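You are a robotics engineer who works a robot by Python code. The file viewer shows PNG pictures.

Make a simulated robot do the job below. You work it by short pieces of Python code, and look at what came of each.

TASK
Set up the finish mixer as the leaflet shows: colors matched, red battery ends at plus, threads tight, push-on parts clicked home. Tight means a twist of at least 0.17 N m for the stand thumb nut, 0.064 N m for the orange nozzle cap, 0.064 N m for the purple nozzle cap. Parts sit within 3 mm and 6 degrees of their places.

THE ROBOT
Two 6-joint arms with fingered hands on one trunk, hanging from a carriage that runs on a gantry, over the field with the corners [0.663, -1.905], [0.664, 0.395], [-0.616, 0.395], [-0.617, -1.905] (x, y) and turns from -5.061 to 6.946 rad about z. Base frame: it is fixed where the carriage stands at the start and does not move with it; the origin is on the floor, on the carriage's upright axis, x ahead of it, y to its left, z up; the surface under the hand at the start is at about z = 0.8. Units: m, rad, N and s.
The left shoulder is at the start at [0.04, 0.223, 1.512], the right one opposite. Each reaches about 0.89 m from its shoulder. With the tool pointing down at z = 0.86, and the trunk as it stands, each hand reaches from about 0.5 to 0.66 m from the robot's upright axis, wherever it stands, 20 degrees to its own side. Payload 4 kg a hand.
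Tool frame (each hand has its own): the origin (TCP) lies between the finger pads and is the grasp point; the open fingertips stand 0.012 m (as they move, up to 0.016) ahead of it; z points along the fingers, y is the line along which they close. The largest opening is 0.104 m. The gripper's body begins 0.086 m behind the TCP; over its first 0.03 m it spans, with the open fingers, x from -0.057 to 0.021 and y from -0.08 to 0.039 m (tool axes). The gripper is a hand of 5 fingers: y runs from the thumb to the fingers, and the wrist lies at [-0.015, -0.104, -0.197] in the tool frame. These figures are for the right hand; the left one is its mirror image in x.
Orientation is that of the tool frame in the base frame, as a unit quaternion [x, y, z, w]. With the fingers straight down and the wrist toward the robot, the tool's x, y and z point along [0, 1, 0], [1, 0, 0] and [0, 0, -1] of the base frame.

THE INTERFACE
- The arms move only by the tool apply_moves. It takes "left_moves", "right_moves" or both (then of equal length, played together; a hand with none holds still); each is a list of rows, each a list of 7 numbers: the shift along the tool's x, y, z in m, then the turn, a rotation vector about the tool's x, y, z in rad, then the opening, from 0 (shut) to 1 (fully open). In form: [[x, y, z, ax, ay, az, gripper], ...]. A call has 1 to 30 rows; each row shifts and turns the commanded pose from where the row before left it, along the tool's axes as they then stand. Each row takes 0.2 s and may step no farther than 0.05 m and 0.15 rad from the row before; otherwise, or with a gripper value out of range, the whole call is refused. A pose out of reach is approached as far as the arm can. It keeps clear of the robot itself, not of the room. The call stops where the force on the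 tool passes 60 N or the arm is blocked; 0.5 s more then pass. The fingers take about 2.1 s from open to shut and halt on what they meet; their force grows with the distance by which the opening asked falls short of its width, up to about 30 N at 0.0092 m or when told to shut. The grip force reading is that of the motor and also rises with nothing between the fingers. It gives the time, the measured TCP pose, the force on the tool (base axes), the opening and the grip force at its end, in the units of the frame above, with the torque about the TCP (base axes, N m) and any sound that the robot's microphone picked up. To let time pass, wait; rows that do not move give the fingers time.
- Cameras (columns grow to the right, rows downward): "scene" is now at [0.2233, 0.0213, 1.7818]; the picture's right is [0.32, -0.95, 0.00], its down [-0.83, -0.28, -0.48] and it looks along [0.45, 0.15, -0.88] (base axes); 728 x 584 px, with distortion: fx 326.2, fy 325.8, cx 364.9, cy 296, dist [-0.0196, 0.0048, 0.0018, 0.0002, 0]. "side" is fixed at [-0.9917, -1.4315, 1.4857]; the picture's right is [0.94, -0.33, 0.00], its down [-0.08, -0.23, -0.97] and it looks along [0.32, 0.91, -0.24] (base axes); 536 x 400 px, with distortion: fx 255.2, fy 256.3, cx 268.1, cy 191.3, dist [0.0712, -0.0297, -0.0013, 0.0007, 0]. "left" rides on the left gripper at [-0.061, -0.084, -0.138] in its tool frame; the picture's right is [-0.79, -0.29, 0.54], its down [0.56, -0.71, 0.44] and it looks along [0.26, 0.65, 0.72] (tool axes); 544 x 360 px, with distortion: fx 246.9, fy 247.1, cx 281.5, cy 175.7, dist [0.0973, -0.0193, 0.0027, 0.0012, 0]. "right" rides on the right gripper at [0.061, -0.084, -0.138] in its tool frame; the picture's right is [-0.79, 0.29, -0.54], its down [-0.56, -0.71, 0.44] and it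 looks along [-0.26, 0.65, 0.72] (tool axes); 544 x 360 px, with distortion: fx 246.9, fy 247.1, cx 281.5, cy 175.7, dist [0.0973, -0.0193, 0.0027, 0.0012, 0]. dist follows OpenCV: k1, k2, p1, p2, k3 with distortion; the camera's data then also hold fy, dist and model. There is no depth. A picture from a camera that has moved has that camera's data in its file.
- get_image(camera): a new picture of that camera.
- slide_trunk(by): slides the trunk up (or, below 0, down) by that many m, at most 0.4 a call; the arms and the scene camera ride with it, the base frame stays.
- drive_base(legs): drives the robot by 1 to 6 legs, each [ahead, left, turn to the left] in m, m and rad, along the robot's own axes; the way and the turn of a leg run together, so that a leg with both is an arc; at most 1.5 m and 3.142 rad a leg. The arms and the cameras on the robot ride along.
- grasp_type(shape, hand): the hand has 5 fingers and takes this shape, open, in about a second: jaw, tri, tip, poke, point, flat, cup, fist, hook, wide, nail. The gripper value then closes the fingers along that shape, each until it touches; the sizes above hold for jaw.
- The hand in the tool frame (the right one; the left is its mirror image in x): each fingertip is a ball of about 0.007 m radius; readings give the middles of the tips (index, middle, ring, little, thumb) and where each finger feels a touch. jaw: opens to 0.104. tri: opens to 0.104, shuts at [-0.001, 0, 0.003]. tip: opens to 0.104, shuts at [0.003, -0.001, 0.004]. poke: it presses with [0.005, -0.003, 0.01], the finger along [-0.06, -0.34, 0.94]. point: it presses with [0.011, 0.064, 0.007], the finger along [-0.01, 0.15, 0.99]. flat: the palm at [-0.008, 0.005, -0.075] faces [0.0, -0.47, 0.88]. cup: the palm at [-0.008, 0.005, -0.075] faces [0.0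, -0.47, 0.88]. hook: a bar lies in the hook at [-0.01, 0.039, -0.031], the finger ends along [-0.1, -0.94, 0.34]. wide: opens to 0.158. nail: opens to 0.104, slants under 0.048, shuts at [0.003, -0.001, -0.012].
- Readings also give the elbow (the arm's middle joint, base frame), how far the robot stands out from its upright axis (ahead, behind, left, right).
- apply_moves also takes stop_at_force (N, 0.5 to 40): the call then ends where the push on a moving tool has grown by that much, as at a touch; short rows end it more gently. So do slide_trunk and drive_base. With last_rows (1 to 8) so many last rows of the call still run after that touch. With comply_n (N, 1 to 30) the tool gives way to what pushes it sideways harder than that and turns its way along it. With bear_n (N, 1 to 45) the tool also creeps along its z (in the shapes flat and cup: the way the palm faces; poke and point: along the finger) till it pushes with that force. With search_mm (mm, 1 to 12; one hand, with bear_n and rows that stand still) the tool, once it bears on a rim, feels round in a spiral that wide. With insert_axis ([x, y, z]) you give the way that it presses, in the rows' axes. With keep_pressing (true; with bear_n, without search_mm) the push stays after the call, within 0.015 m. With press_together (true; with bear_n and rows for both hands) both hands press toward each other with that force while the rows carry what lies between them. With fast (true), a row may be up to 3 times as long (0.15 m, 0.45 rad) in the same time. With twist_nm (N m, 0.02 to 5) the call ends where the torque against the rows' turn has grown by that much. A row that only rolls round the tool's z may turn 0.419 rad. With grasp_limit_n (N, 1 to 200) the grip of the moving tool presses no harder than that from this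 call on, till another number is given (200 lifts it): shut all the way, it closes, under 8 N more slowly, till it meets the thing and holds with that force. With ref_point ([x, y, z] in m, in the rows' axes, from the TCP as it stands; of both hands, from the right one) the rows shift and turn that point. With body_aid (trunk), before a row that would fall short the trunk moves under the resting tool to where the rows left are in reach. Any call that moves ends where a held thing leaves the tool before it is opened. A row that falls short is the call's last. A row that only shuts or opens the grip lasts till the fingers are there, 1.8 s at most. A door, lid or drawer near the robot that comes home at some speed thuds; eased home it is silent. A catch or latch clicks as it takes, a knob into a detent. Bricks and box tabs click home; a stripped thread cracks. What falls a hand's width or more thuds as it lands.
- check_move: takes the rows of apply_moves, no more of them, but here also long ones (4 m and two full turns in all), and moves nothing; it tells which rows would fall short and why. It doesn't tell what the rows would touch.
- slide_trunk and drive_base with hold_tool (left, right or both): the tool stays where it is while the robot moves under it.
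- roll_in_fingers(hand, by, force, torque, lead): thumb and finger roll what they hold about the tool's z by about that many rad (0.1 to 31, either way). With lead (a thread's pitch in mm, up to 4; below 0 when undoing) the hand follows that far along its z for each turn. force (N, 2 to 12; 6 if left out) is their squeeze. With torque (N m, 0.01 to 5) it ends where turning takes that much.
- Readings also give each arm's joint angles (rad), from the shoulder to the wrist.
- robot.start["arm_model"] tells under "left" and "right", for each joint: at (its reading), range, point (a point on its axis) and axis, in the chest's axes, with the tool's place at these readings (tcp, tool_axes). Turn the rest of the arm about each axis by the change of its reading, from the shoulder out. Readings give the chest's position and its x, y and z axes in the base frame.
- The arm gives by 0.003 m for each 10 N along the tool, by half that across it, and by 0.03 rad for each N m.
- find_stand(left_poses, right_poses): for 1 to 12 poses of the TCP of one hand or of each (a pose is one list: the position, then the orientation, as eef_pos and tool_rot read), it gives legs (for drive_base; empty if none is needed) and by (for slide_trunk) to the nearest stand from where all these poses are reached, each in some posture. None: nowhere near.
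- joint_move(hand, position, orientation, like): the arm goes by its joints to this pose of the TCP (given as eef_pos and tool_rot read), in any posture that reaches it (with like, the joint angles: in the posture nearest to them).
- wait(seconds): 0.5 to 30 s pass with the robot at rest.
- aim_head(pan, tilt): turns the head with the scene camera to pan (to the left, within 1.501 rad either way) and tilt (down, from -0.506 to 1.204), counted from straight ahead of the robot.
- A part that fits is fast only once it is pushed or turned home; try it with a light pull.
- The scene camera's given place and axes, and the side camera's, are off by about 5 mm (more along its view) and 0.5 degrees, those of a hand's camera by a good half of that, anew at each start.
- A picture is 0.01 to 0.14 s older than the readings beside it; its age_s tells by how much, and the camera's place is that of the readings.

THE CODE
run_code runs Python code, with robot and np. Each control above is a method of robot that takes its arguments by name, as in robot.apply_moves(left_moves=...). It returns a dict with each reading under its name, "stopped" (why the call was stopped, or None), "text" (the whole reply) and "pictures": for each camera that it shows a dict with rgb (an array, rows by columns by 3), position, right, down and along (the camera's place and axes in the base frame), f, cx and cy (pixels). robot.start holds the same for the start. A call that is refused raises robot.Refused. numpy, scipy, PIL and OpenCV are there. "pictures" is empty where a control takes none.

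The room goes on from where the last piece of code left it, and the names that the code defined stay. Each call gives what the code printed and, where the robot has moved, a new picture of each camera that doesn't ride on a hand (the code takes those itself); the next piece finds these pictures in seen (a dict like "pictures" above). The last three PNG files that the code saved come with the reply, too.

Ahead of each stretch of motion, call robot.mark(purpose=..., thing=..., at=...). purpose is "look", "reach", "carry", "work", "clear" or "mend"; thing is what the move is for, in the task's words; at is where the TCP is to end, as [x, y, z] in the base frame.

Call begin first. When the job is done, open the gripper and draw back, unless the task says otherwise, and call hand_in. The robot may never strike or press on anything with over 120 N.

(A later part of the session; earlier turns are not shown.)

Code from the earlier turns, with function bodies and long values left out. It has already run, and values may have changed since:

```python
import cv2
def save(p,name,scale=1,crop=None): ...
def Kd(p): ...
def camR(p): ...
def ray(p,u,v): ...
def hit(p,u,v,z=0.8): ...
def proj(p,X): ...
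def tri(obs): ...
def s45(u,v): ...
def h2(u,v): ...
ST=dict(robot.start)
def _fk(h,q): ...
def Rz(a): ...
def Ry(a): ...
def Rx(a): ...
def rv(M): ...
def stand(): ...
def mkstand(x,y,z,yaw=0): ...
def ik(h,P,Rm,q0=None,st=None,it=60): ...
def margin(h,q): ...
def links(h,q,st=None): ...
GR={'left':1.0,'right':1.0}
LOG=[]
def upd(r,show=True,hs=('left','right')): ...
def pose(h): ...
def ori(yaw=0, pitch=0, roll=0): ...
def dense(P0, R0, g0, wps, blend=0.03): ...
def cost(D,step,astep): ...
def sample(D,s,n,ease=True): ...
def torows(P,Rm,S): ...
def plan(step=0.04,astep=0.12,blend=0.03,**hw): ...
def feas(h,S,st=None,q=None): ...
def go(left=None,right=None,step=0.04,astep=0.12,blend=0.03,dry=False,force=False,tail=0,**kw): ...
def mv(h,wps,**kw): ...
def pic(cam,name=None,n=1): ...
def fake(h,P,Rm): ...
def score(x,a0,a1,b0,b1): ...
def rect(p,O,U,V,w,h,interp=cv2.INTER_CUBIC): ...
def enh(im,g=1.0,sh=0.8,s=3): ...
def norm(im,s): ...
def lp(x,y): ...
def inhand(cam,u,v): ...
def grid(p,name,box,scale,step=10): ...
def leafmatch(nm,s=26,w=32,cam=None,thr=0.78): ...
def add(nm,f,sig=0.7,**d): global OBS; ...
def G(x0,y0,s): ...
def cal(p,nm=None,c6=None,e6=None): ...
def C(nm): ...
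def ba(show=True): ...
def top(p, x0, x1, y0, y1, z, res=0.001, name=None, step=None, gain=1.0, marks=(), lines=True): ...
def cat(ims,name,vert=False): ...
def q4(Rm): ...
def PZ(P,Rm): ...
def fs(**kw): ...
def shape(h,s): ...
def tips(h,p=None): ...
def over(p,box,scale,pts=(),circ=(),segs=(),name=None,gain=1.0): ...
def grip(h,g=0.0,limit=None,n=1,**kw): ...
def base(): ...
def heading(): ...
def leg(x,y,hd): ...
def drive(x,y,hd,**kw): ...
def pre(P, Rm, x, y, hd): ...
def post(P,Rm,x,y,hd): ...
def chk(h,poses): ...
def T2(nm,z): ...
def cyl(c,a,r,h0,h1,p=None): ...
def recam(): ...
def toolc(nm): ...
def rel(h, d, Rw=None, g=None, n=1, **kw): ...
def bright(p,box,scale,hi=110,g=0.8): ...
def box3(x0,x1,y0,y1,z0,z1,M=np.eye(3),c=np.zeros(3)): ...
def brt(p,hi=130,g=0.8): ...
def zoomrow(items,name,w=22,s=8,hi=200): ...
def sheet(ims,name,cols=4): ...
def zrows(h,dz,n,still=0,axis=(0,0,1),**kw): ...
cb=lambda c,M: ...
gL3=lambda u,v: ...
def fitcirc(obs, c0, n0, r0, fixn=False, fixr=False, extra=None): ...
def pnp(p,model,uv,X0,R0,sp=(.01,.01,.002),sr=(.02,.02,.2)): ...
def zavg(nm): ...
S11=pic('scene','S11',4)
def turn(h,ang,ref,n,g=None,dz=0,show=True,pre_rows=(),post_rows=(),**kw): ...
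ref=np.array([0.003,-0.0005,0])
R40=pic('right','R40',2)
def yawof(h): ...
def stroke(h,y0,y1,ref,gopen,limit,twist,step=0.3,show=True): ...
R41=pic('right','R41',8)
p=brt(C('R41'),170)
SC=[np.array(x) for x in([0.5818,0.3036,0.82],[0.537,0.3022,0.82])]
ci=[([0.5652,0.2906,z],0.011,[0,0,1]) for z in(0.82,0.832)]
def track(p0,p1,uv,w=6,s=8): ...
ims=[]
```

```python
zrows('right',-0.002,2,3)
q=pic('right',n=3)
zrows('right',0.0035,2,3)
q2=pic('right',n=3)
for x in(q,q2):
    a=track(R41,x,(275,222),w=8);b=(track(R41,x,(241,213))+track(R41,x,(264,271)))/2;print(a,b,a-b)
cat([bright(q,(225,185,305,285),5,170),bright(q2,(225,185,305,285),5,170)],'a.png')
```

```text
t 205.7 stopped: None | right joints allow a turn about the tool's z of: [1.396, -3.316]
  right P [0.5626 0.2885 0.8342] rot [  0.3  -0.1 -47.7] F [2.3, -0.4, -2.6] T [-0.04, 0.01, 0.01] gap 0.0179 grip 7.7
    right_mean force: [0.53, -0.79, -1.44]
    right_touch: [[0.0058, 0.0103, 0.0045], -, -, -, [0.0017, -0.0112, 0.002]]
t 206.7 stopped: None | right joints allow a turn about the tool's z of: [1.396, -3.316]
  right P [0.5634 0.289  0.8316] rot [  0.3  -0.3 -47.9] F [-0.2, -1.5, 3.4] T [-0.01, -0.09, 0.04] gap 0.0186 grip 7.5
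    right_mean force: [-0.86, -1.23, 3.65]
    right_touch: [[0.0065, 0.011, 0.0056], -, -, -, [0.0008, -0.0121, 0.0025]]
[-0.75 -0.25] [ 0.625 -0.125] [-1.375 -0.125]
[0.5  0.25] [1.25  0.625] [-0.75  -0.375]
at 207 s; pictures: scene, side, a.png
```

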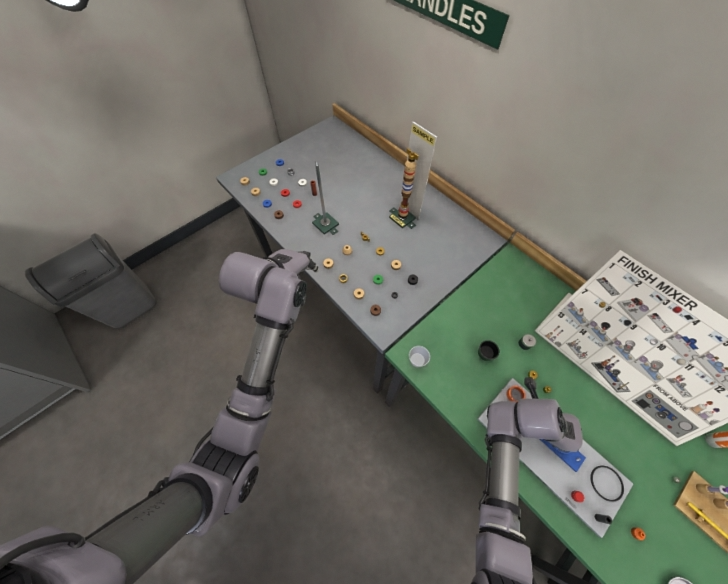

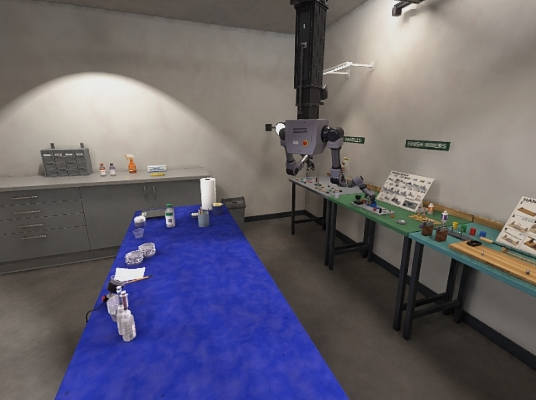

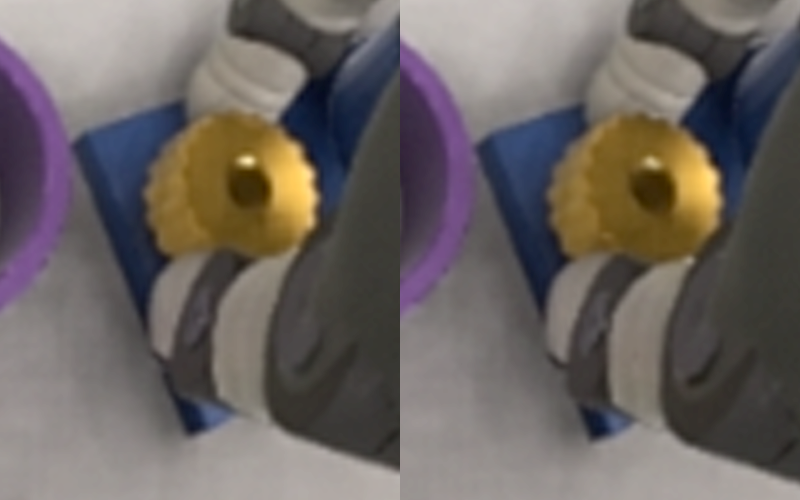

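```python
zrows('right',-0.0015,1,0)
for i in range(10):
    r=stroke('right',25,-50,ref,0.25,10,0.10)
    q=pic('right',n=2)
    a=track(R41,q,(275,222),w=8);b=(track(R41,q,(241,213))+track(R41,q,(264,271)))/2;print('   nut-stand px',a-b,a)
    if r['stopped'] or abs(ST['right_wrist_torque'][2])>0.10 or ST['right_finger_gap']<0.012: break
bright(q,(225,185,305,285),6,170).save('a.png')
```

```text
t 207.0 stopped: None | right joints allow a turn about the tool's z of: [1.396, -3.316]
  right P [0.5632 0.2891 0.8317] rot [  0.4  -0.1 -47.8] F [0.3, -2.1, 0.9] T [0.01, -0.06, 0.05] gap 0.0192 grip 8.1
    right_touch: [[0.0069, 0.0096, 0.0047], -, -, -, [0.0014, -0.0114, 0.0021]]
t 212.3 closed (0.019, 10.3, [-2.4, 0.2, 1.2], None) | end yaw -50 [0.5636 0.2886 0.8322] F [1.7, -1.0, 0.1] T [0.02, -0.01, 0.03] gap 0.0195 9.8 stop: None []
   nut-stand px [-1.75  -0.375] [0.25 0.  ]
t 217.5 closed (0.0175, 10.3, [-2.6, -0.2, 3.1], None) | end yaw -50 [0.5622 0.2893 0.8316] F [-0.1, 0.4, 0.4] T [0.04, 0.01, -0.01] gap 0.0169 4.4 stop: None []
   nut-stand px [-0.75  -0.375] [1.   0.25]
t 223.5 closed (0.0186, 9.9, [-2.7, 1.4, 4.5], None) | end yaw -50 [0.5635 0.2871 0.8309] F [1.0, -1.0, 0.4] T [-0.09, -0.01, 0.06] gap 0.0181 10.2 stop: None []
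   nut-stand px [-1.25  -0.375] [-0.5  1. ]
t 229.0 closed (0.0195, 10.7, [-0.6, -0.3, 0.2], None) | end yaw -50 [0.5637 0.2875 0.833 ] F [-0.3, -1.2, -0.1] T [0.01, -0.03, 0.0] gap 0.0178 9.9 stop: None []
   nut-stand px [-1.875 -0.375] [-1.    0.75]
t 234.2 closed (0.0194, 10.2, [-1.9, -0.9, 0.2], None) | end yaw -50 [0.5637 0.2882 0.8325] F [0.0, -0.4, 0.0] T [-0.05, 0.01, 0.05] gap 0.0166 10.2 stop: None []
   nut-stand px [-1.625 -0.125] [-1.5   0.75]
t 239.6 closed (0.0186, 10.2, [-2.1, -0.7, 3.1], None) | end yaw -50 [0.5629 0.2887 0.8319] F [-0.5, -2.3, 0.5] T [0.01, 0.0, 0.04] gap 0.0186 4.1 stop: None []
   nut-stand px [-2.25  -0.125] [-0.75  0.75]
t 244.7 closed (0.0149, 10.3, [-0.2, 0.2, 1.1], None) | end yaw -50 [0.5622 0.2877 0.8327] F [-0.4, -1.3, 0.2] T [0.01, 0.0, 0.05] gap 0.0128 10.0 stop: None []
   nut-stand px [-2.25  0.75] [-1.75  1.5 ]
t 250.1 closed (0.0184, 9.7, [-1.9, 1.8, 2.6], None) | end yaw -50 [0.5632 0.2889 0.8316] F [1.5, -1.0, 0.5] T [-0.01, -0.02, 0.04] gap 0.0182 10.4 stop: None []
   nut-stand px [-2.25  0.  ] [-1.75  0.75]
t 255.3 closed (0.0183, 10.2, [-1.9, -0.2, 2.3], None) | end yaw -50 [0.5628 0.2889 0.8306] F [-0.1, 0.7, 1.4] T [-0.02, 0.04, 0.02] gap 0.0182 4.8 stop: None []
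   nut-stand px [-2.25 -0.25] [-1.5   0.75]
t 261.1 closed (0.0173, 10.4, [-2.3, 0.5, 1.6], None) | end yaw -50 [0.5634 0.2884 0.8325] F [-0.2, -2.1, 0.2] T [-0.07, 0.0, 0.04] gap 0.018 10.2 stop: None []
   nut-stand px [-2.75   0.375] [-1.75  1.  ]
at 261 s; pictures: scene, side, a.png
```

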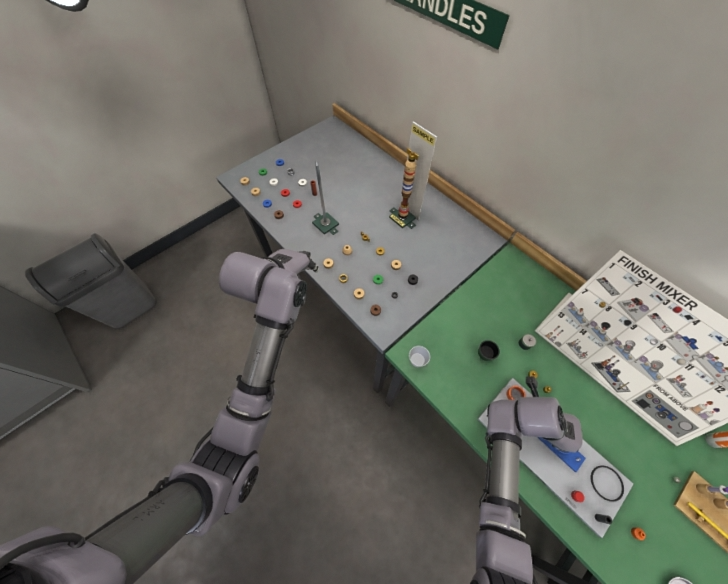

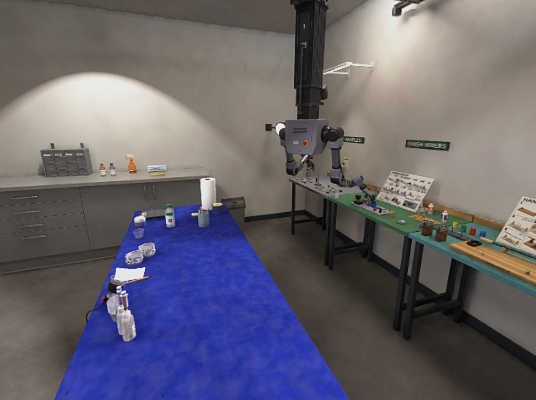

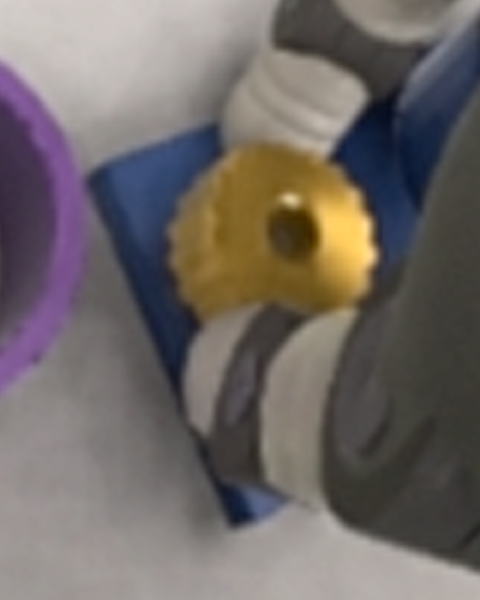

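```python
for i in range(6):
    r=stroke('right',25,-50,ref,0.25,10,0.10)
    q=pic('right',n=2)
    a=track(R41,q,(275,222),w=8);b=(track(R41,q,(241,213))+track(R41,q,(264,271)))/2;print('   nut-stand px',a-b,a)
    if r['stopped'] or abs(ST['right_wrist_torque'][2])>0.10 or ST['right_finger_gap']<0.012: break
bright(q,(225,185,305,285),6,170).save('a.png')
print(LOG[-1]['right_touch'] if 'right_touch' in LOG[-1] else None)
```

```text
t 266.4 closed (0.0194, 4.3, [-1.3, 0.0, 1.0], None) | end yaw -50 [0.5633 0.2886 0.832 ] F [-0.5, -0.6, -0.7] T [0.0, 0.01, 0.02] gap 0.0181 10.6 stop: None []
   nut-stand px [-3.     0.625] [-1.75  1.5 ]
t 271.6 closed (0.0156, 10.3, [-2.0, -1.0, 0.7], None) | end yaw -50 [0.5626 0.2877 0.8321] F [-2.4, -0.8, -1.1] T [-0.03, 0.0, 0.02] gap 0.0169 9.8 stop: None []
   nut-stand px [-2.25  1.25] [-2.25  1.  ]
t 276.7 closed (0.0185, 10.2, [-2.9, -0.3, 2.1], None) | end yaw -50 [0.563  0.2879 0.8323] F [-2.3, 0.8, 2.5] T [-0.09, 0.01, 0.02] gap 0.015 9.4 stop: None []
   nut-stand px [-1.5    1.875] [-2.  2.]
t 282.7 closed (0.0199, 5.7, [-0.5, 0.2, 2.2], None) | end yaw -50 [0.562  0.2886 0.832 ] F [-0.4, -0.9, 0.0] T [0.01, -0.02, 0.13] gap 0.0185 9.4 stop: stopped in row 5 (right hand): the torque grew by the amount asked; the commanded pose is now the measured one []
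   nut-stand px [-1.75   1.875] [-2.    1.75]
[[0.0057, 0.0104, 0.0028], [-0.0132, 0.0258, -0.0238], None, None, [-0.0011, -0.0116, 0.0024]]
at 283 s; pictures: scene, side, a.png
```

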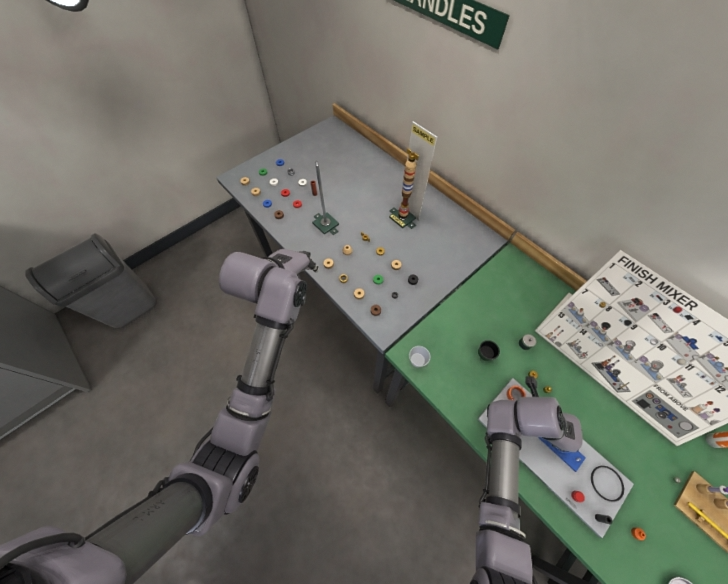

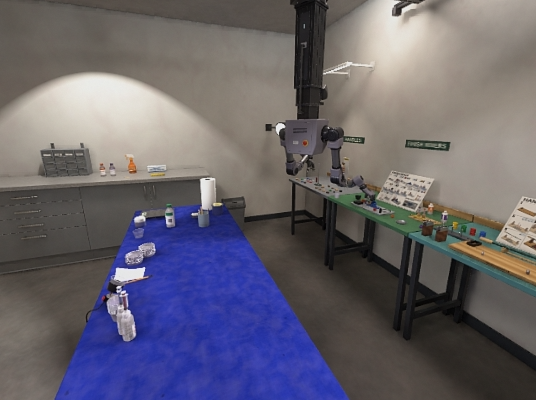

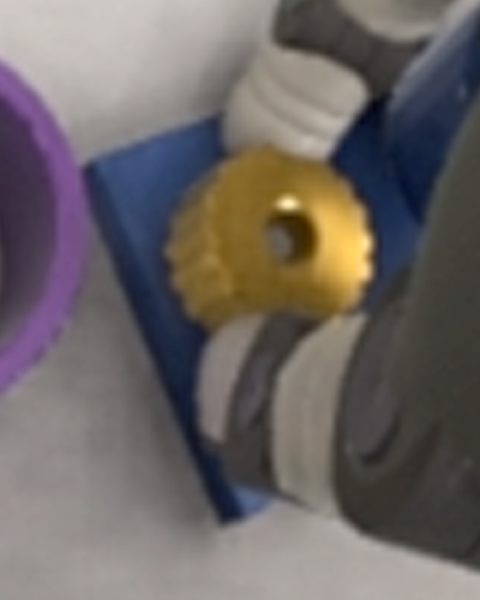

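```python
def tight(h,y0,y1,ref,gopen,limit,twist,step=0.07,regrip=True):
    if regrip:
        back=np.radians(y0-yawof(h));nb=max(1,int(np.ceil(abs(back)/0.4)))
        rows=[[0,0,0,0,0,0,gopen]]+[[0,0,0,0,0,-back/nb,gopen]]*nb+[[0,0,0,0,0,0,0]]*3
        upd(robot.apply_moves(**{h+'_moves':rows},ref_point=[float(x) for x in ref],grasp_limit_n=limit),hs=(h,));GR[h]=0
    fw=np.radians(yawof(h)-y1);nf=int(np.ceil(fw/step))
    r=upd(robot.apply_moves(**{h+'_moves':[[0,0,0,0,0,fw/nf,0]]*nf},ref_point=[float(x) for x in ref],twist_nm=twist),hs=(h,));return r
r=tight('right',20,-35,ref,0.25,18,0.22)
q=pic('right',n=2);bright(q,(225,185,305,285),6,170).save('a.png')
```

```text
t 286.4 stopped: None | right joints allow a turn about the tool's z of: [2.618, -2.094]
  right P [0.5652 0.2886 0.8316] rot [ 0.  -0.5 19.8] F [-1.7, -0.7, 2.2] T [-0.01, 0.06, -0.07] gap 0.0161 grip 17.5
    right_mean force: [-2.27, 0.02, 1.74]
    right_touch: [[0.0055, 0.0093, 0.0035], -, -, -, [0.0006, -0.0119, 0.0028]]
t 291.8 stopped: stopped in row 14 (right hand): the torque grew by the amount asked; the commanded pose is now the measured one | right joints allow a turn about the tool's z of: [1.745, -2.967] | stopped in row 14 (right hand): the torque grew by the amount asked; the commanded pose is now the measured one
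  right P [0.562  0.2866 0.8314] rot [  0.1  -0.6 -30.3] F [-2.6, -3.2, 0.7] T [-0.02, 0.0, 0.21] gap 0.0153 grip 18.2
    right_touch: [[0.0045, 0.0089, 0.0027], -, -, -, [0.001, -0.0116, 0.0031]]
at 292 s; pictures: scene, side, a.png
```

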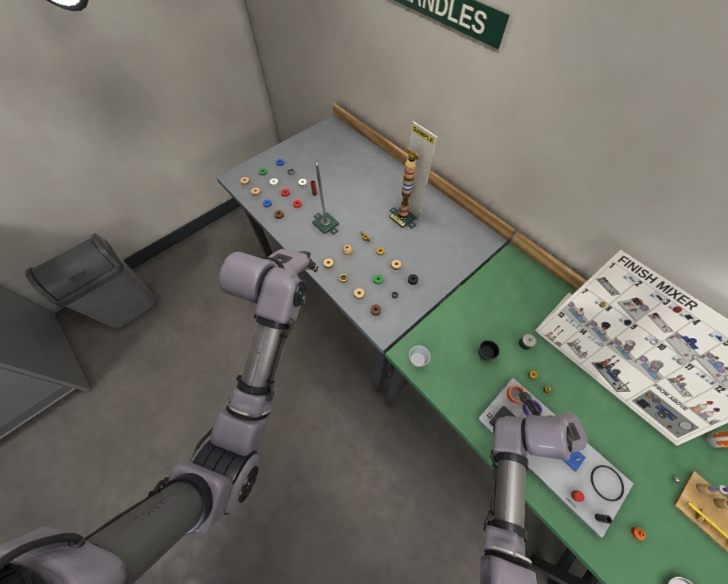

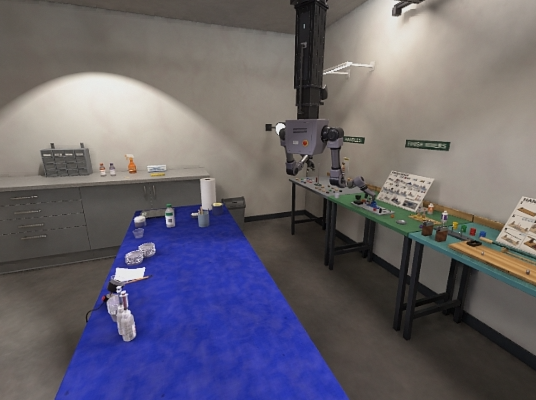

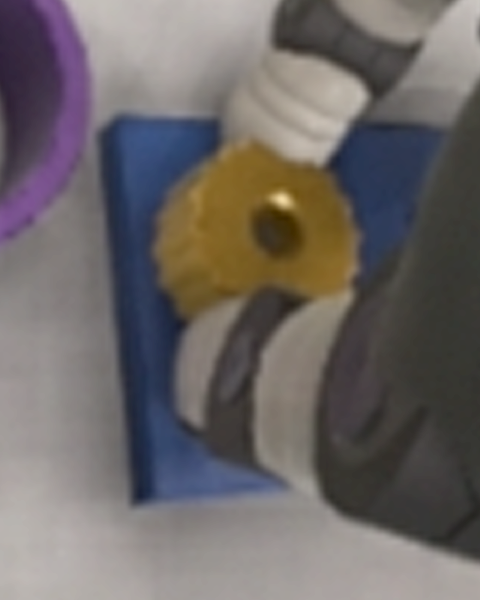

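```python
def held(h,ref,n=3):
    Ts=[]
    for i in range(n):
        r=upd(robot.wait(seconds=0.5),show=False);P,Rm=pose(h)
        T=np.array(r[h+'_wrist_torque'])-np.cross(Rm@np.array(ref),r[h+'_mean force']);Ts.append(float(-T@Rm[:,2]))
    print('twist held',np.round(Ts,3),'mean %.3f'%np.mean(Ts),'yaw %.1f'%yawof(h),r.get(h+'_touch'));return np.mean(Ts)
turn('right',0.12,ref,3)
held('right',ref,2)
```

```text
t 292.8 stopped: None | right joints allow a turn about the tool's z of: [1.571, -3.142]
  right P [0.561  0.2849 0.8325] rot [ -0.1  -0.4 -37.3] F [-5.4, -5.4, 2.9] T [0.01, 0.06, 0.13] gap 0.0154 grip 17.9
    right_touch: [[0.0068, 0.0093, 0.003], [-0.0169, 0.0249, -0.024], -, -, [0.003, -0.0132, 0.0043]]
twist held [0.113 0.113] mean 0.113 yaw -37.4 [[0.0072, 0.009, 0.0033], None, None, None, [0.0032, -0.0129, 0.0038]]
at 294 s; pictures: scene, side
```

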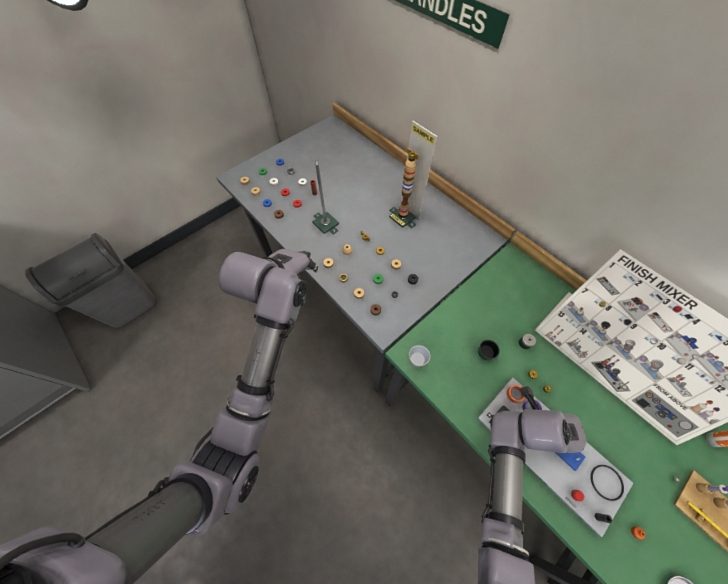

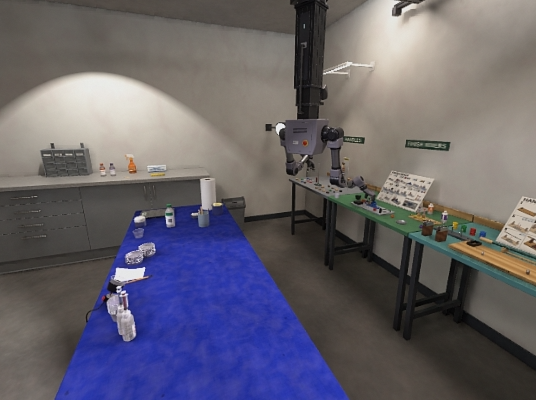

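```python
print(ST['robot x, y, heading'],heading())
grip('right',0.25)
Rn=ori(22);Pt=np.array([0.5652,0.2906,0])-Rn@ref;Pt[2]=0.8322
mv('right',[(Pt,Rn,0.25)],astep=0.15)
grip('right',0.0,limit=26,n=3)
def steps(h,ref,ymin,goal,d=0.07,sgn=1):
    out=[]
    while yawof(h)>ymin:
        r=upd(robot.apply_moves(**{h+'_moves':[[0,0,0,0,0,d,0]]},ref_point=[float(x) for x in ref]),show=False);P,Rm=pose(h)
        T=float(-(np.array(r[h+'_wrist_torque'])-np.cross(Rm@np.array(ref),r[h+'_ft_force']))@Rm[:,2]);out.append(T)
        print('yaw %.1f T %.3f'%(yawof(h),T),r[h+'_ft_force'],r[h+'_finger_gap'],r[h+'_grip_force'],r.get(h+'_touch'),[l for l in r['text'].split('\n') if 'heard' in l])
        if len(out)>1 and T>=goal and out[-2]>=goal*0.75 or T>goal*1.25: break
    return out
steps('right',ref,-26,0.24)
q=pic('right',n=2);bright(q,(225,185,305,285),6,170).save('a.png')
```

```text
[-0.0257, 0.3906, 0.508] 0.5088759435881495
t 296.5 stopped: None | right joints allow a turn about the tool's z of: [1.745, -3.142]
  right P [0.5609 0.2845 0.8325] rot [ -0.5  -0.5 -37. ] F [-0.7, -0.6, 0.6] T [0.0, 0.02, -0.03] gap 0.0285 grip 0.1
    right_mean force: [-0.56, -0.77, 0.74]
   tips [[0.0064, 0.0176, 0.004], [-0.0102, -0.0035, -0.0594]] [0.0015, -0.0215, 0.0025]
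t 298.6 stopped: None | right joints allow a turn about the tool's z of: [2.618, -1.92]
  right P [0.5688 0.2909 0.8332] rot [ 0.7 -0.2 21.3] F [-1.9, 0.7, 2.0] T [-0.02, 0.04, -0.03] gap 0.0269 grip 0.1
    right_touch: [-, -, -, -, [0.0013, -0.0199, 0.007]]
t 300.7 stopped: None | right joints allow a turn about the tool's z of: [2.618, -1.92]
  right P [0.5684 0.2941 0.8319] rot [ 0.8 -0.2 21.1] F [-3.9, 2.7, 0.9] T [-0.02, 0.05, -0.08] gap 0.0116 grip 25.9
    right_mean force: [-2.32, 1.42, 0.77]
    right_touch: [[0.0042, 0.0041, 0.0027], -, -, -, [-0.0011, -0.0147, 0.0031]]
   tips [[0.0057, 0.0074, 0.0032], [-0.0098, -0.0045, -0.0554]] [-0.0021, -0.0201, 0.0029]
yaw 17.4 T -0.073 [-3.1, 3.7, 0.1] 0.0115 25.8 [[0.0048, 0.0047, 0.0031], None, None, None, [-0.0022, -0.0154, 0.0031]] []
yaw 13.4 T 0.004 [-3.5, 3.3, 0.8] 0.0109 25.4 [[0.0038, 0.0045, 0.0035], None, None, None, [-0.0019, -0.0146, 0.003]] []
yaw 9.3 T 0.082 [-0.9, 5.1, -0.2] 0.011 25.7 [[0.0041, 0.0042, 0.0026], None, None, None, [-0.0033, -0.0151, 0.0019]] []
yaw 5.4 T 0.137 [-2.2, 4.7, -0.8] 0.011 25.8 [[0.0036, 0.005, 0.0031], None, None, None, [-0.0022, -0.0152, 0.0018]] []
yaw 1.3 T -0.013 [0.8, 9.4, -1.0] 0.011 25.5 None []
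yaw -1.8 T -0.061 [-0.8, 7.3, -1.0] 0.0 25.4 None []
yaw -5.5 T -0.022 [-1.3, 7.1, -0.8] 0.0 26.0 None []
yaw -9.6 T -0.030 [-0.3, 6.7, -0.4] 0.0 26.1 None []
yaw -13.6 T -0.043 [-0.4, 6.4, 0.4] 0.0 26.7 None []
yaw -17.6 T 0.006 [-0.4, 6.9, -0.5] 0.0 26.2 None []
yaw -21.8 T 0.019 [1.2, 6.6, 0.8] 0.0 25.9 None []
yaw -25.3 T -0.022 [0.9, 6.0, 0.3] 0.0 26.4 None []
yaw -29.6 T -0.013 [1.3, 6.2, 0.5] 0.0 25.7 None []
at 310 s; pictures: scene, side, a.png
```

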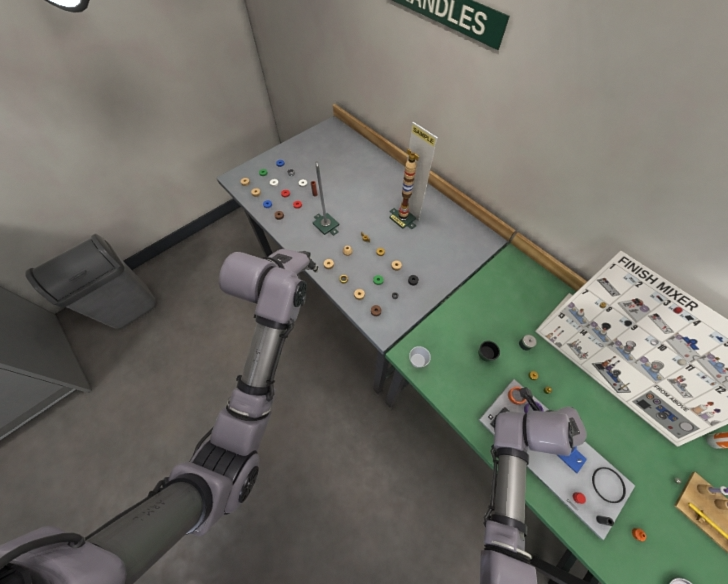

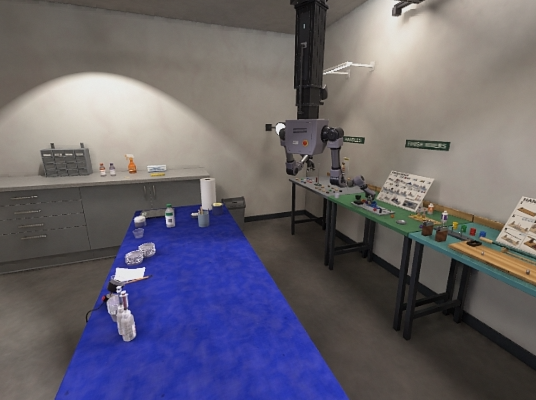

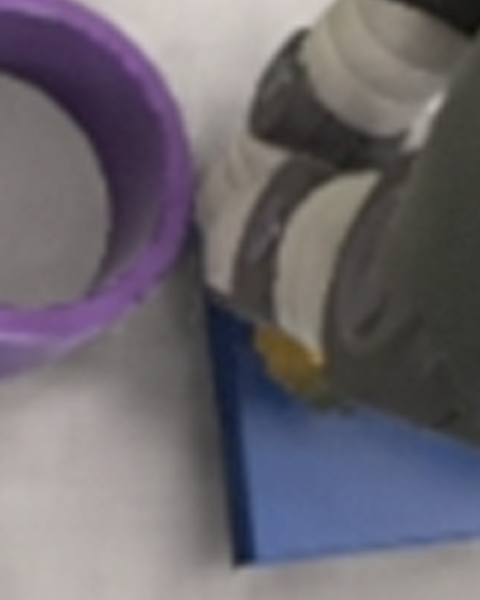

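```python
robot.mark(purpose="mend",thing="stand thumb nut",at=[0.565,0.292,0.833])
P,Rm=pose('right');print(P)
Rn=ori(12);ref3=np.array([-0.0025,0.0,0]);Pt=np.array([0.5652,0.2906,0])-Rn@ref3
mv('right',[(P+[0,0,0.03],Rm,0.1),(np.array([Pt[0],Pt[1],0.885]),Rn,0.3)],blend=0.02,step=0.02)
shape('right','tri')
grip('right',0.28,n=2)
mv('right',[(np.array([Pt[0],Pt[1],0.86]),Rn,0.28)],step=0.02)
R42=pic('right','R42',4);p,P,Rm=zavg('R42');p=brt(p,170);print(P,ST['right_fingertips'])
ci,sg=cyl([0.5652,0.2906,0.82],[0,0,1],0.011,0,0.012,p)
over(p,(195,175,315,295),7,circ=ci,pts=SC,name='a.png')
```

```text
[0.5706 0.3001 0.8371]
t 312.0 stopped: None | right joints allow a turn about the tool's z of: [2.793, -3.142]
  right P [0.563  0.2896 0.8839] rot [-0.2  0.2 11.8] F [-0.2, 0.1, 0.8] T [0.01, -0.02, -0.03] gap 0.0291 grip 0.1
t 312.9 stopped: None | 
right tri [[0.0114, 0.055, 0.0036], [-0.0091, 0.0556, 0.0035], [-0.0255, -0.0074, -0.0552], [-0.042, -0.0098, -0.0626], [0.0001, -0.0588, 0.0017]] 0.0949
t 315.1 stopped: None | right joints allow a turn about the tool's z of: [2.793, -3.142]
  right P [0.563  0.2896 0.8837] rot [-0.3  0.2 11.8] F [-0.1, -0.4, -0.2] T [0.05, 0.01, -0.03] gap 0.028 grip 0.1
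    right_mean force: [-0.1, -0.05, -0.22]
   tips [[0.0065, 0.0206, 0.0041], [-0.0095, 0.0211, 0.0042]] [-0.0005, -0.0224, 0.0025]
t 315.9 stopped: None | right joints allow a turn about the tool's z of: [2.793, -2.618]
  right P [0.5644 0.2926 0.8599] rot [-0.3  0.  12.2] F [0.4, -0.7, -0.5] T [0.01, 0.04, -0.04] gap 0.0275 grip 0.0
[0.5649 0.2927 0.8607] [[0.0076, 0.0218, 0.0029], [-0.0095, 0.0211, 0.0042], [-0.0255, -0.0074, -0.0552], [-0.0414, -0.0102, -0.0612], [-0.0007, -0.0225, 0.0038]]
at 316 s; pictures: scene, side, a.png
```

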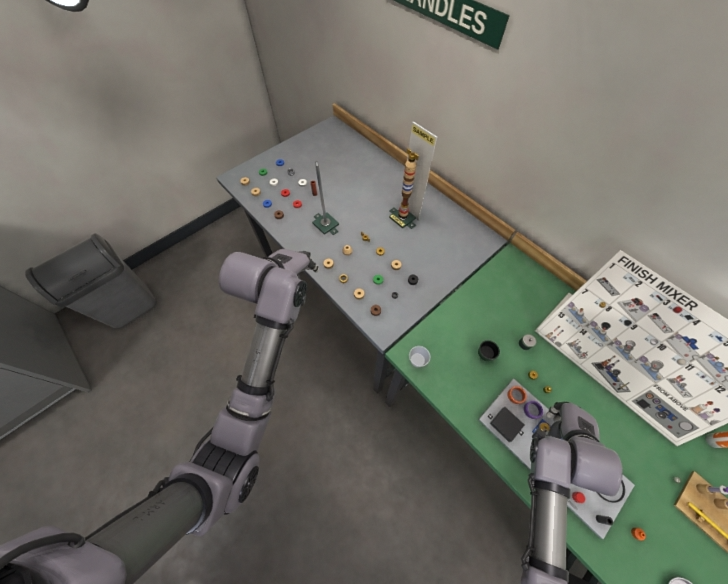

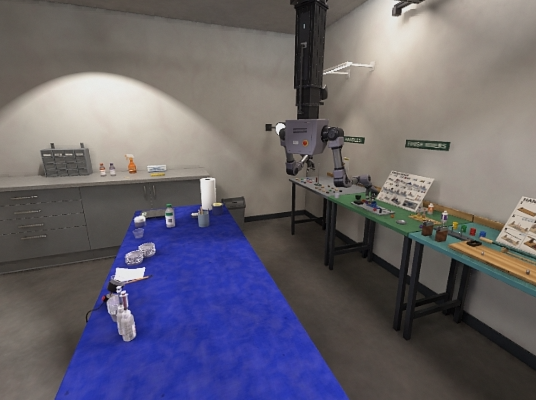

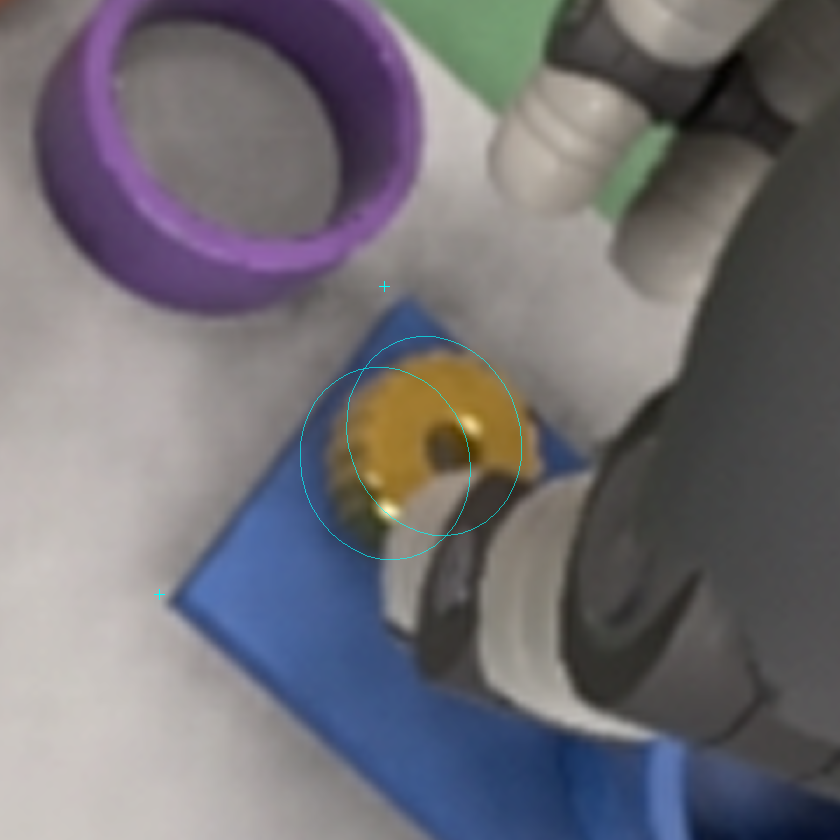

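```python
S12=pic('scene','S12',6)
def sub(p0,p1,uv,w=8,s=5):
    up=8
    def pr(p,c,r): return cv2.cvtColor(np.array(grid(p,None,(c[0]-r,c[1]-r,c[0]+r,c[1]+r),up)),cv2.COLOR_RGB2LAB).astype(np.float32)
    c=cv2.matchTemplate(pr(p1,uv,w+s),pr(p0,uv,w),cv2.TM_CCOEFF_NORMED);j,i=np.unravel_index(c.argmax(),c.shape)
    return np.array([i/up-s,j/up-s]),round(float(c.max()),2)
for n,uv in dict(holder=(488,350),cup=(419,356),orcap=(639,534),ball=(676,479),plateNL=(483,417),cover=(505,425),ringO=(517,394),knob=(577,496),post=(603,518),plateFR=(630,487)).items(): print(n,*sub(S11,S12,uv))
```

```text
holder [0. 0.] 0.99
cup [0. 0.] 1.0
orcap [ 0.25 -5.  ] 0.19
ball [-0.125  0.   ] 0.94
plateNL [0.75 0.5 ] 0.98
cover [0.875 0.875] 0.95
ringO [1.125 0.25 ] 0.83
knob [ 5.  -0.5] 0.63
post [ 1.25 -5.  ] 0.92
plateFR [-1.625  5.   ] 0.5
at 316 s; pictures: none, as the robot has not moved
```

```python
p,P,Rm=zavg('R42');X=hit(p,195+455/7,175+446/7,0.8318);print(X)
ref3=np.array([-0.002,-0.0005,0]);d=X-(P+Rm@ref3);d[2]=0.8328-P[2]
rel('right',d,n=4,g=0.27,stop_at_force=4)
grip('right',0.0,limit=20,n=3)
q=pic('right',n=2);bright(q,(225,185,305,285),6,170).save('a.png')
```

```text
[0.5657 0.288  0.8318]
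t 317.5 stopped: None | right joints allow a turn about the tool's z of: [2.443, -2.094]
  right P [0.5663 0.2891 0.8324] rot [-0.3  0.  12.2] F [-0.4, -0.6, 0.0] T [-0.03, 0.0, 0.01] gap 0.0275 grip 0.0
t 319.2 stopped: None | right joints allow a turn about the tool's z of: [2.443, -2.094]
  right P [0.566  0.2895 0.8326] rot [-0.2 -0.1 12.2] F [1.4, 0.1, 0.6] T [0.02, -0.04, 0.02] gap 0.0106 grip 13.7
    right_mean force: [0.3, 0.59, 0.4]
    right_touch: [[0.0037, 0.0064, 0.0057], [-0.0076, 0.0058, 0.0035], -, -, [-0.0007, -0.0139, 0.003]]
   tips [[0.0057, 0.0105, 0.0047], [-0.0104, 0.0099, 0.0034]] [-0.0009, -0.0183, 0.0031]
at 319 s; pictures: scene, side, a.png
```

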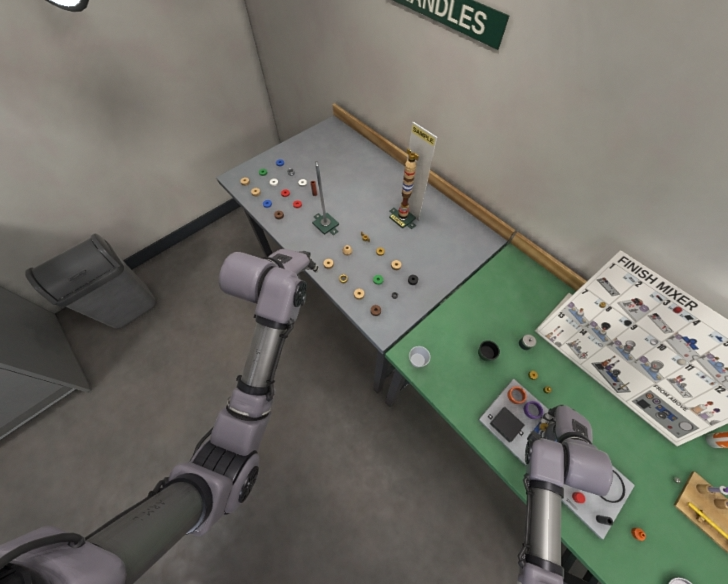

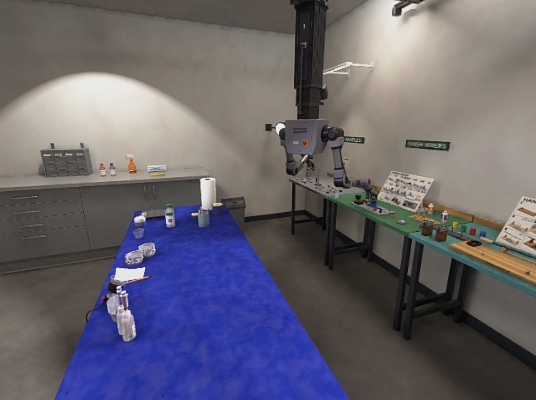

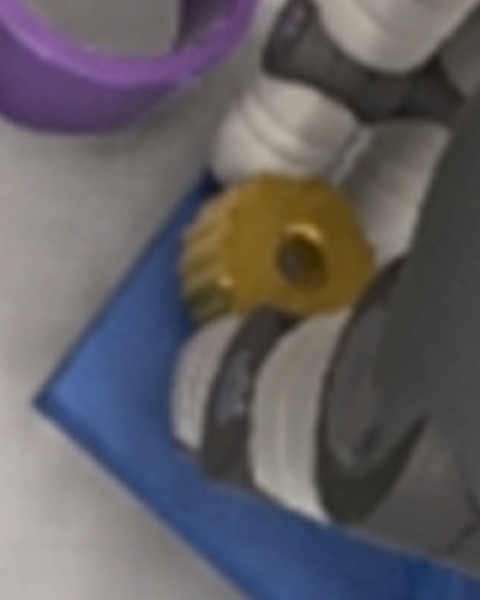

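```python
def steps(h,ref,ymin,goal,d=0.06,gapmin=0.007,fmax=4.5,dz=0,**kw):
    out=[]
    while yawof(h)>ymin:
        r=upd(robot.apply_moves(**{h+'_moves':[[0,0,dz,0,0,d,0]]},ref_point=[float(x) for x in ref],**kw),show=False);P,Rm=pose(h)
        T=float(-(np.array(r[h+'_wrist_torque'])-np.cross(Rm@np.array(ref),r[h+'_ft_force']))@Rm[:,2]);out.append(T)
        print('yaw %.1f T %.3f'%(yawof(h),T),r[h+'_ft_force'],r[h+'_finger_gap'],r[h+'_grip_force'],r.get(h+'_touch'),[l for l in r['text'].split('\n') if 'heard' in l])
        if len(out)>1 and T>=goal and out[-2]>=goal*0.7 or T>goal*1.25: break
        if r[h+'_finger_gap']<gapmin or np.hypot(*r[h+'_ft_force'][:2])>fmax or r['stopped']: print('abort');break
    return out
ref3=np.array([-0.0015,-0.003,0])
steps('right',ref3,-20,0.25)
q=pic('right',n=2);bright(q,(225,185,305,285),6,170).save('a.png')
```

```text
yaw 9.1 T 0.096 [0.7, 2.8, -0.1] 0.0094 19.5 [[0.0044, 0.0071, 0.0051], [-0.008, 0.0063, 0.004], None, None, [-0.0004, -0.0127, 0.003]] []
yaw 5.6 T 0.102 [1.7, 1.7, 0.2] 0.008 20.1 [[0.0038, 0.0072, 0.0051], [-0.0081, 0.007, 0.004], None, None, [-0.0008, -0.0132, 0.0024]] []
yaw 2.1 T 0.172 [1.7, 1.8, -1.4] 0.0079 20.3 [[0.0032, 0.0066, 0.0047], [-0.007, 0.0065, 0.0044], None, None, [-0.0003, -0.0125, 0.0028]] []
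yaw -1.3 T 0.100 [1.4, 0.6, 0.0] 0.0085 20.4 [[0.0047, 0.0071, 0.0049], [-0.0079, 0.0062, 0.0026], None, None, [-0.0012, -0.0141, 0.0025]] []
yaw -4.8 T 0.146 [0.2, -1.2, 3.3] 0.0084 19.9 [[0.0052, 0.0072, 0.0037], [-0.0066, 0.0054, 0.0023], None, None, [-0.0013, -0.0137, 0.0033]] []
yaw -8.0 T 0.134 [1.5, 1.9, 0.3] 0.0084 20.3 [[0.0049, 0.006, 0.0049], [-0.0074, 0.0059, 0.0043], None, None, [0.0029, -0.0128, 0.0034]] []
yaw -11.9 T 0.117 [1.0, 2.4, 1.6] 0.0083 20.4 [[0.0054, 0.0071, 0.0049], [-0.0076, 0.006, 0.0046], None, None, [-0.0008, -0.013, 0.0026]] []
yaw -15.3 T 0.120 [0.6, 3.3, 0.2] 0.0082 19.9 [[0.0042, 0.006, 0.0032], [-0.0078, 0.0056, 0.004], None, None, [-0.0004, -0.0132, 0.004]] []
yaw -18.4 T 0.143 [0.8, 4.1, -0.5] 0.0081 20.4 [[0.0049, 0.0057, 0.0038], [-0.0081, 0.0062, 0.0044], None, None, [-0.0017, -0.0126, 0.0031]] []
yaw -22.0 T 0.187 [0.7, 5.2, 1.4] 0.008 20.0 [[0.0051, 0.0056, 0.0039], [-0.008, 0.0057, 0.0036], None, None, [-0.0012, -0.0133, 0.003]] []
abort
at 325 s; pictures: scene, side, a.png
```

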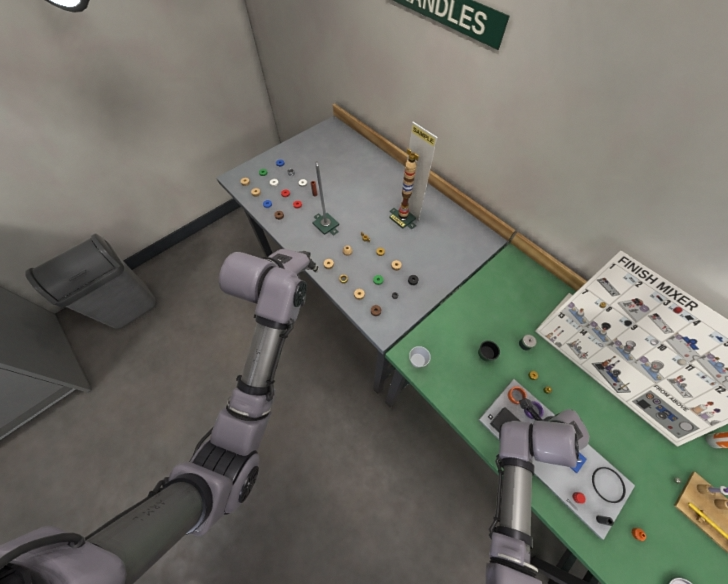

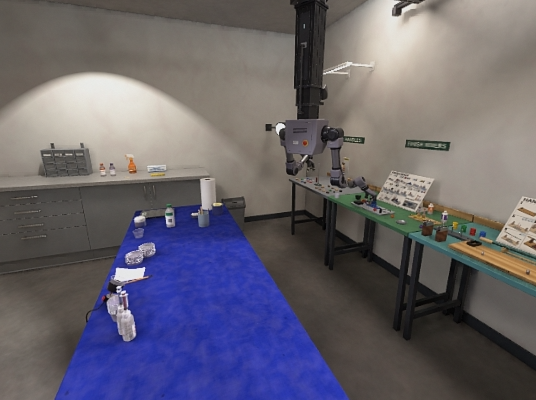

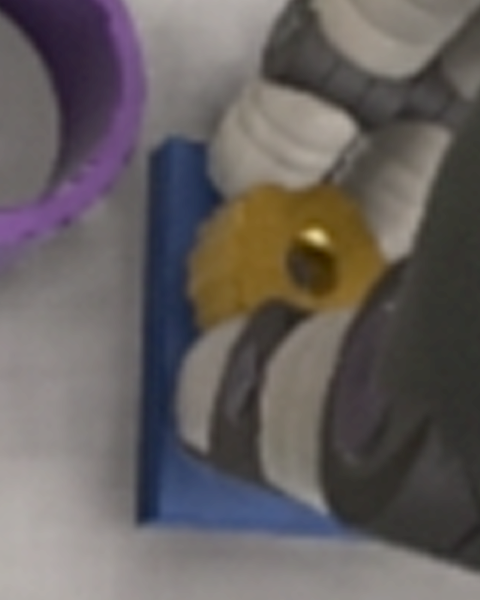

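```python
def steps(h,ref,ymin,goal,d=0.07,gapmin=0.005,fmax=5,box=(245,205,295,245),k=0.00018,**kw):
    out=[];ims=[];F=np.zeros(3)
    while yawof(h)>ymin:
        Rm=pose(h)[1];s=Rm.T@(F*[1,1,0])*k
        r=upd(robot.apply_moves(**{h+'_moves':[[float(s[0]),float(s[1]),0,0,0,d,0]]},ref_point=[float(x) for x in ref],**kw),show=False);P,Rm=pose(h)
        F=np.array(r[h+'_ft_force'])
        T=float(-(np.array(r[h+'_wrist_torque'])-np.cross(Rm@np.array(ref),F))@Rm[:,2]);out.append(T)
        print('yaw %.1f T %.3f'%(yawof(h),T),r[h+'_ft_force'],r[h+'_finger_gap'],r[h+'_grip_force'],[t is not None for t in (r.get(h+'_touch') or [])],[l for l in r['text'].split('\n') if 'heard' in l])
        if box: ims.append(bright(pic(h,n=2),box,7,150))
        if len(out)>1 and T>=goal and out[-2]>=goal*0.8 or T>goal*1.25: break
        if r[h+'_finger_gap']<gapmin or np.hypot(*F[:2])>fmax or r['stopped']: print('abort');break
    if ims: sheet(ims,'a.png',4)
    return out
robot.mark(purpose="work",thing="stand thumb nut",at=[0.566,0.2895,0.8326])
ref3=np.array([-0.0015,-0.0015,0])
grip('right',0.25)
back=np.radians(14-yawof('right'))
upd(robot.apply_moves(right_moves=[[0,0,0,0,0,-back/2,0.25]]*2+[[0,0,0,0,0,0,0]]*4,ref_point=[-0.0015,-0.003,0],grasp_limit_n=28),hs=('right',));GR['right']=0
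steps('right',ref3,-20,0.25)
```

```text
t 327.2 stopped: None | right joints allow a turn about the tool's z of: [1.745, -2.793]
  right P [0.5669 0.2883 0.833 ] rot [  0.2  -0.2 -21.6] F [0.8, 0.0, 0.4] T [0.02, 0.0, -0.02] gap 0.0295 grip 0.0
    right_mean force: [0.78, 0.8, 0.3]
   tips [[0.0071, 0.0206, 0.0026], [-0.0104, 0.0208, 0.0045]] [-0.0003, -0.022, 0.0027]
t 330.1 stopped: None | right joints allow a turn about the tool's z of: [2.443, -2.094]
  right P [0.566  0.2903 0.8309] rot [ 0.  -0.2 13.5] F [0.7, 0.8, 0.1] T [0.02, -0.05, 0.05] gap 0.0122 grip 19.6
    right_mean force: [0.21, 0.37, 0.35]
    right_touch: [[0.0037, 0.0066, 0.0028], [-0.0078, 0.0074, 0.0044], -, -, [-0.0012, -0.0131, 0.0027]]
yaw 9.7 T 0.091 [0.0, 0.5, 0.1] 0.0124 28.0 [True, True, False, False, True] []
yaw 5.6 T 0.102 [0.1, 1.7, -1.6] 0.0101 27.7 [True, True, False, False, True] []
yaw 1.8 T 0.170 [1.8, 1.6, 0.3] 0.01 27.9 [True, True, False, False, True] []
yaw -2.3 T 0.209 [-0.3, -0.6, 0.0] 0.0099 28.2 [True, True, False, False, True] []
yaw -6.3 T 0.183 [1.6, 3.1, -0.1] 0.0101 28.2 [True, True, False, False, True] []
yaw -10.1 T 0.193 [1.6, 2.6, -0.5] 0.0101 27.9 [True, True, False, False, True] []
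yaw -14.2 T 0.155 [0.7, 3.4, -0.6] 0.0103 28.2 [True, True, False, False, True] []
yaw -18.4 T 0.175 [0.1, 2.5, 0.6] 0.0104 28.2 [True, True, False, False, True] []
yaw -22.7 T 0.137 [3.8, 5.2, -0.2] 0.0104 28.6 [True, True, False, False, True] []
abort
at 336 s; pictures: scene, side, a.png
```

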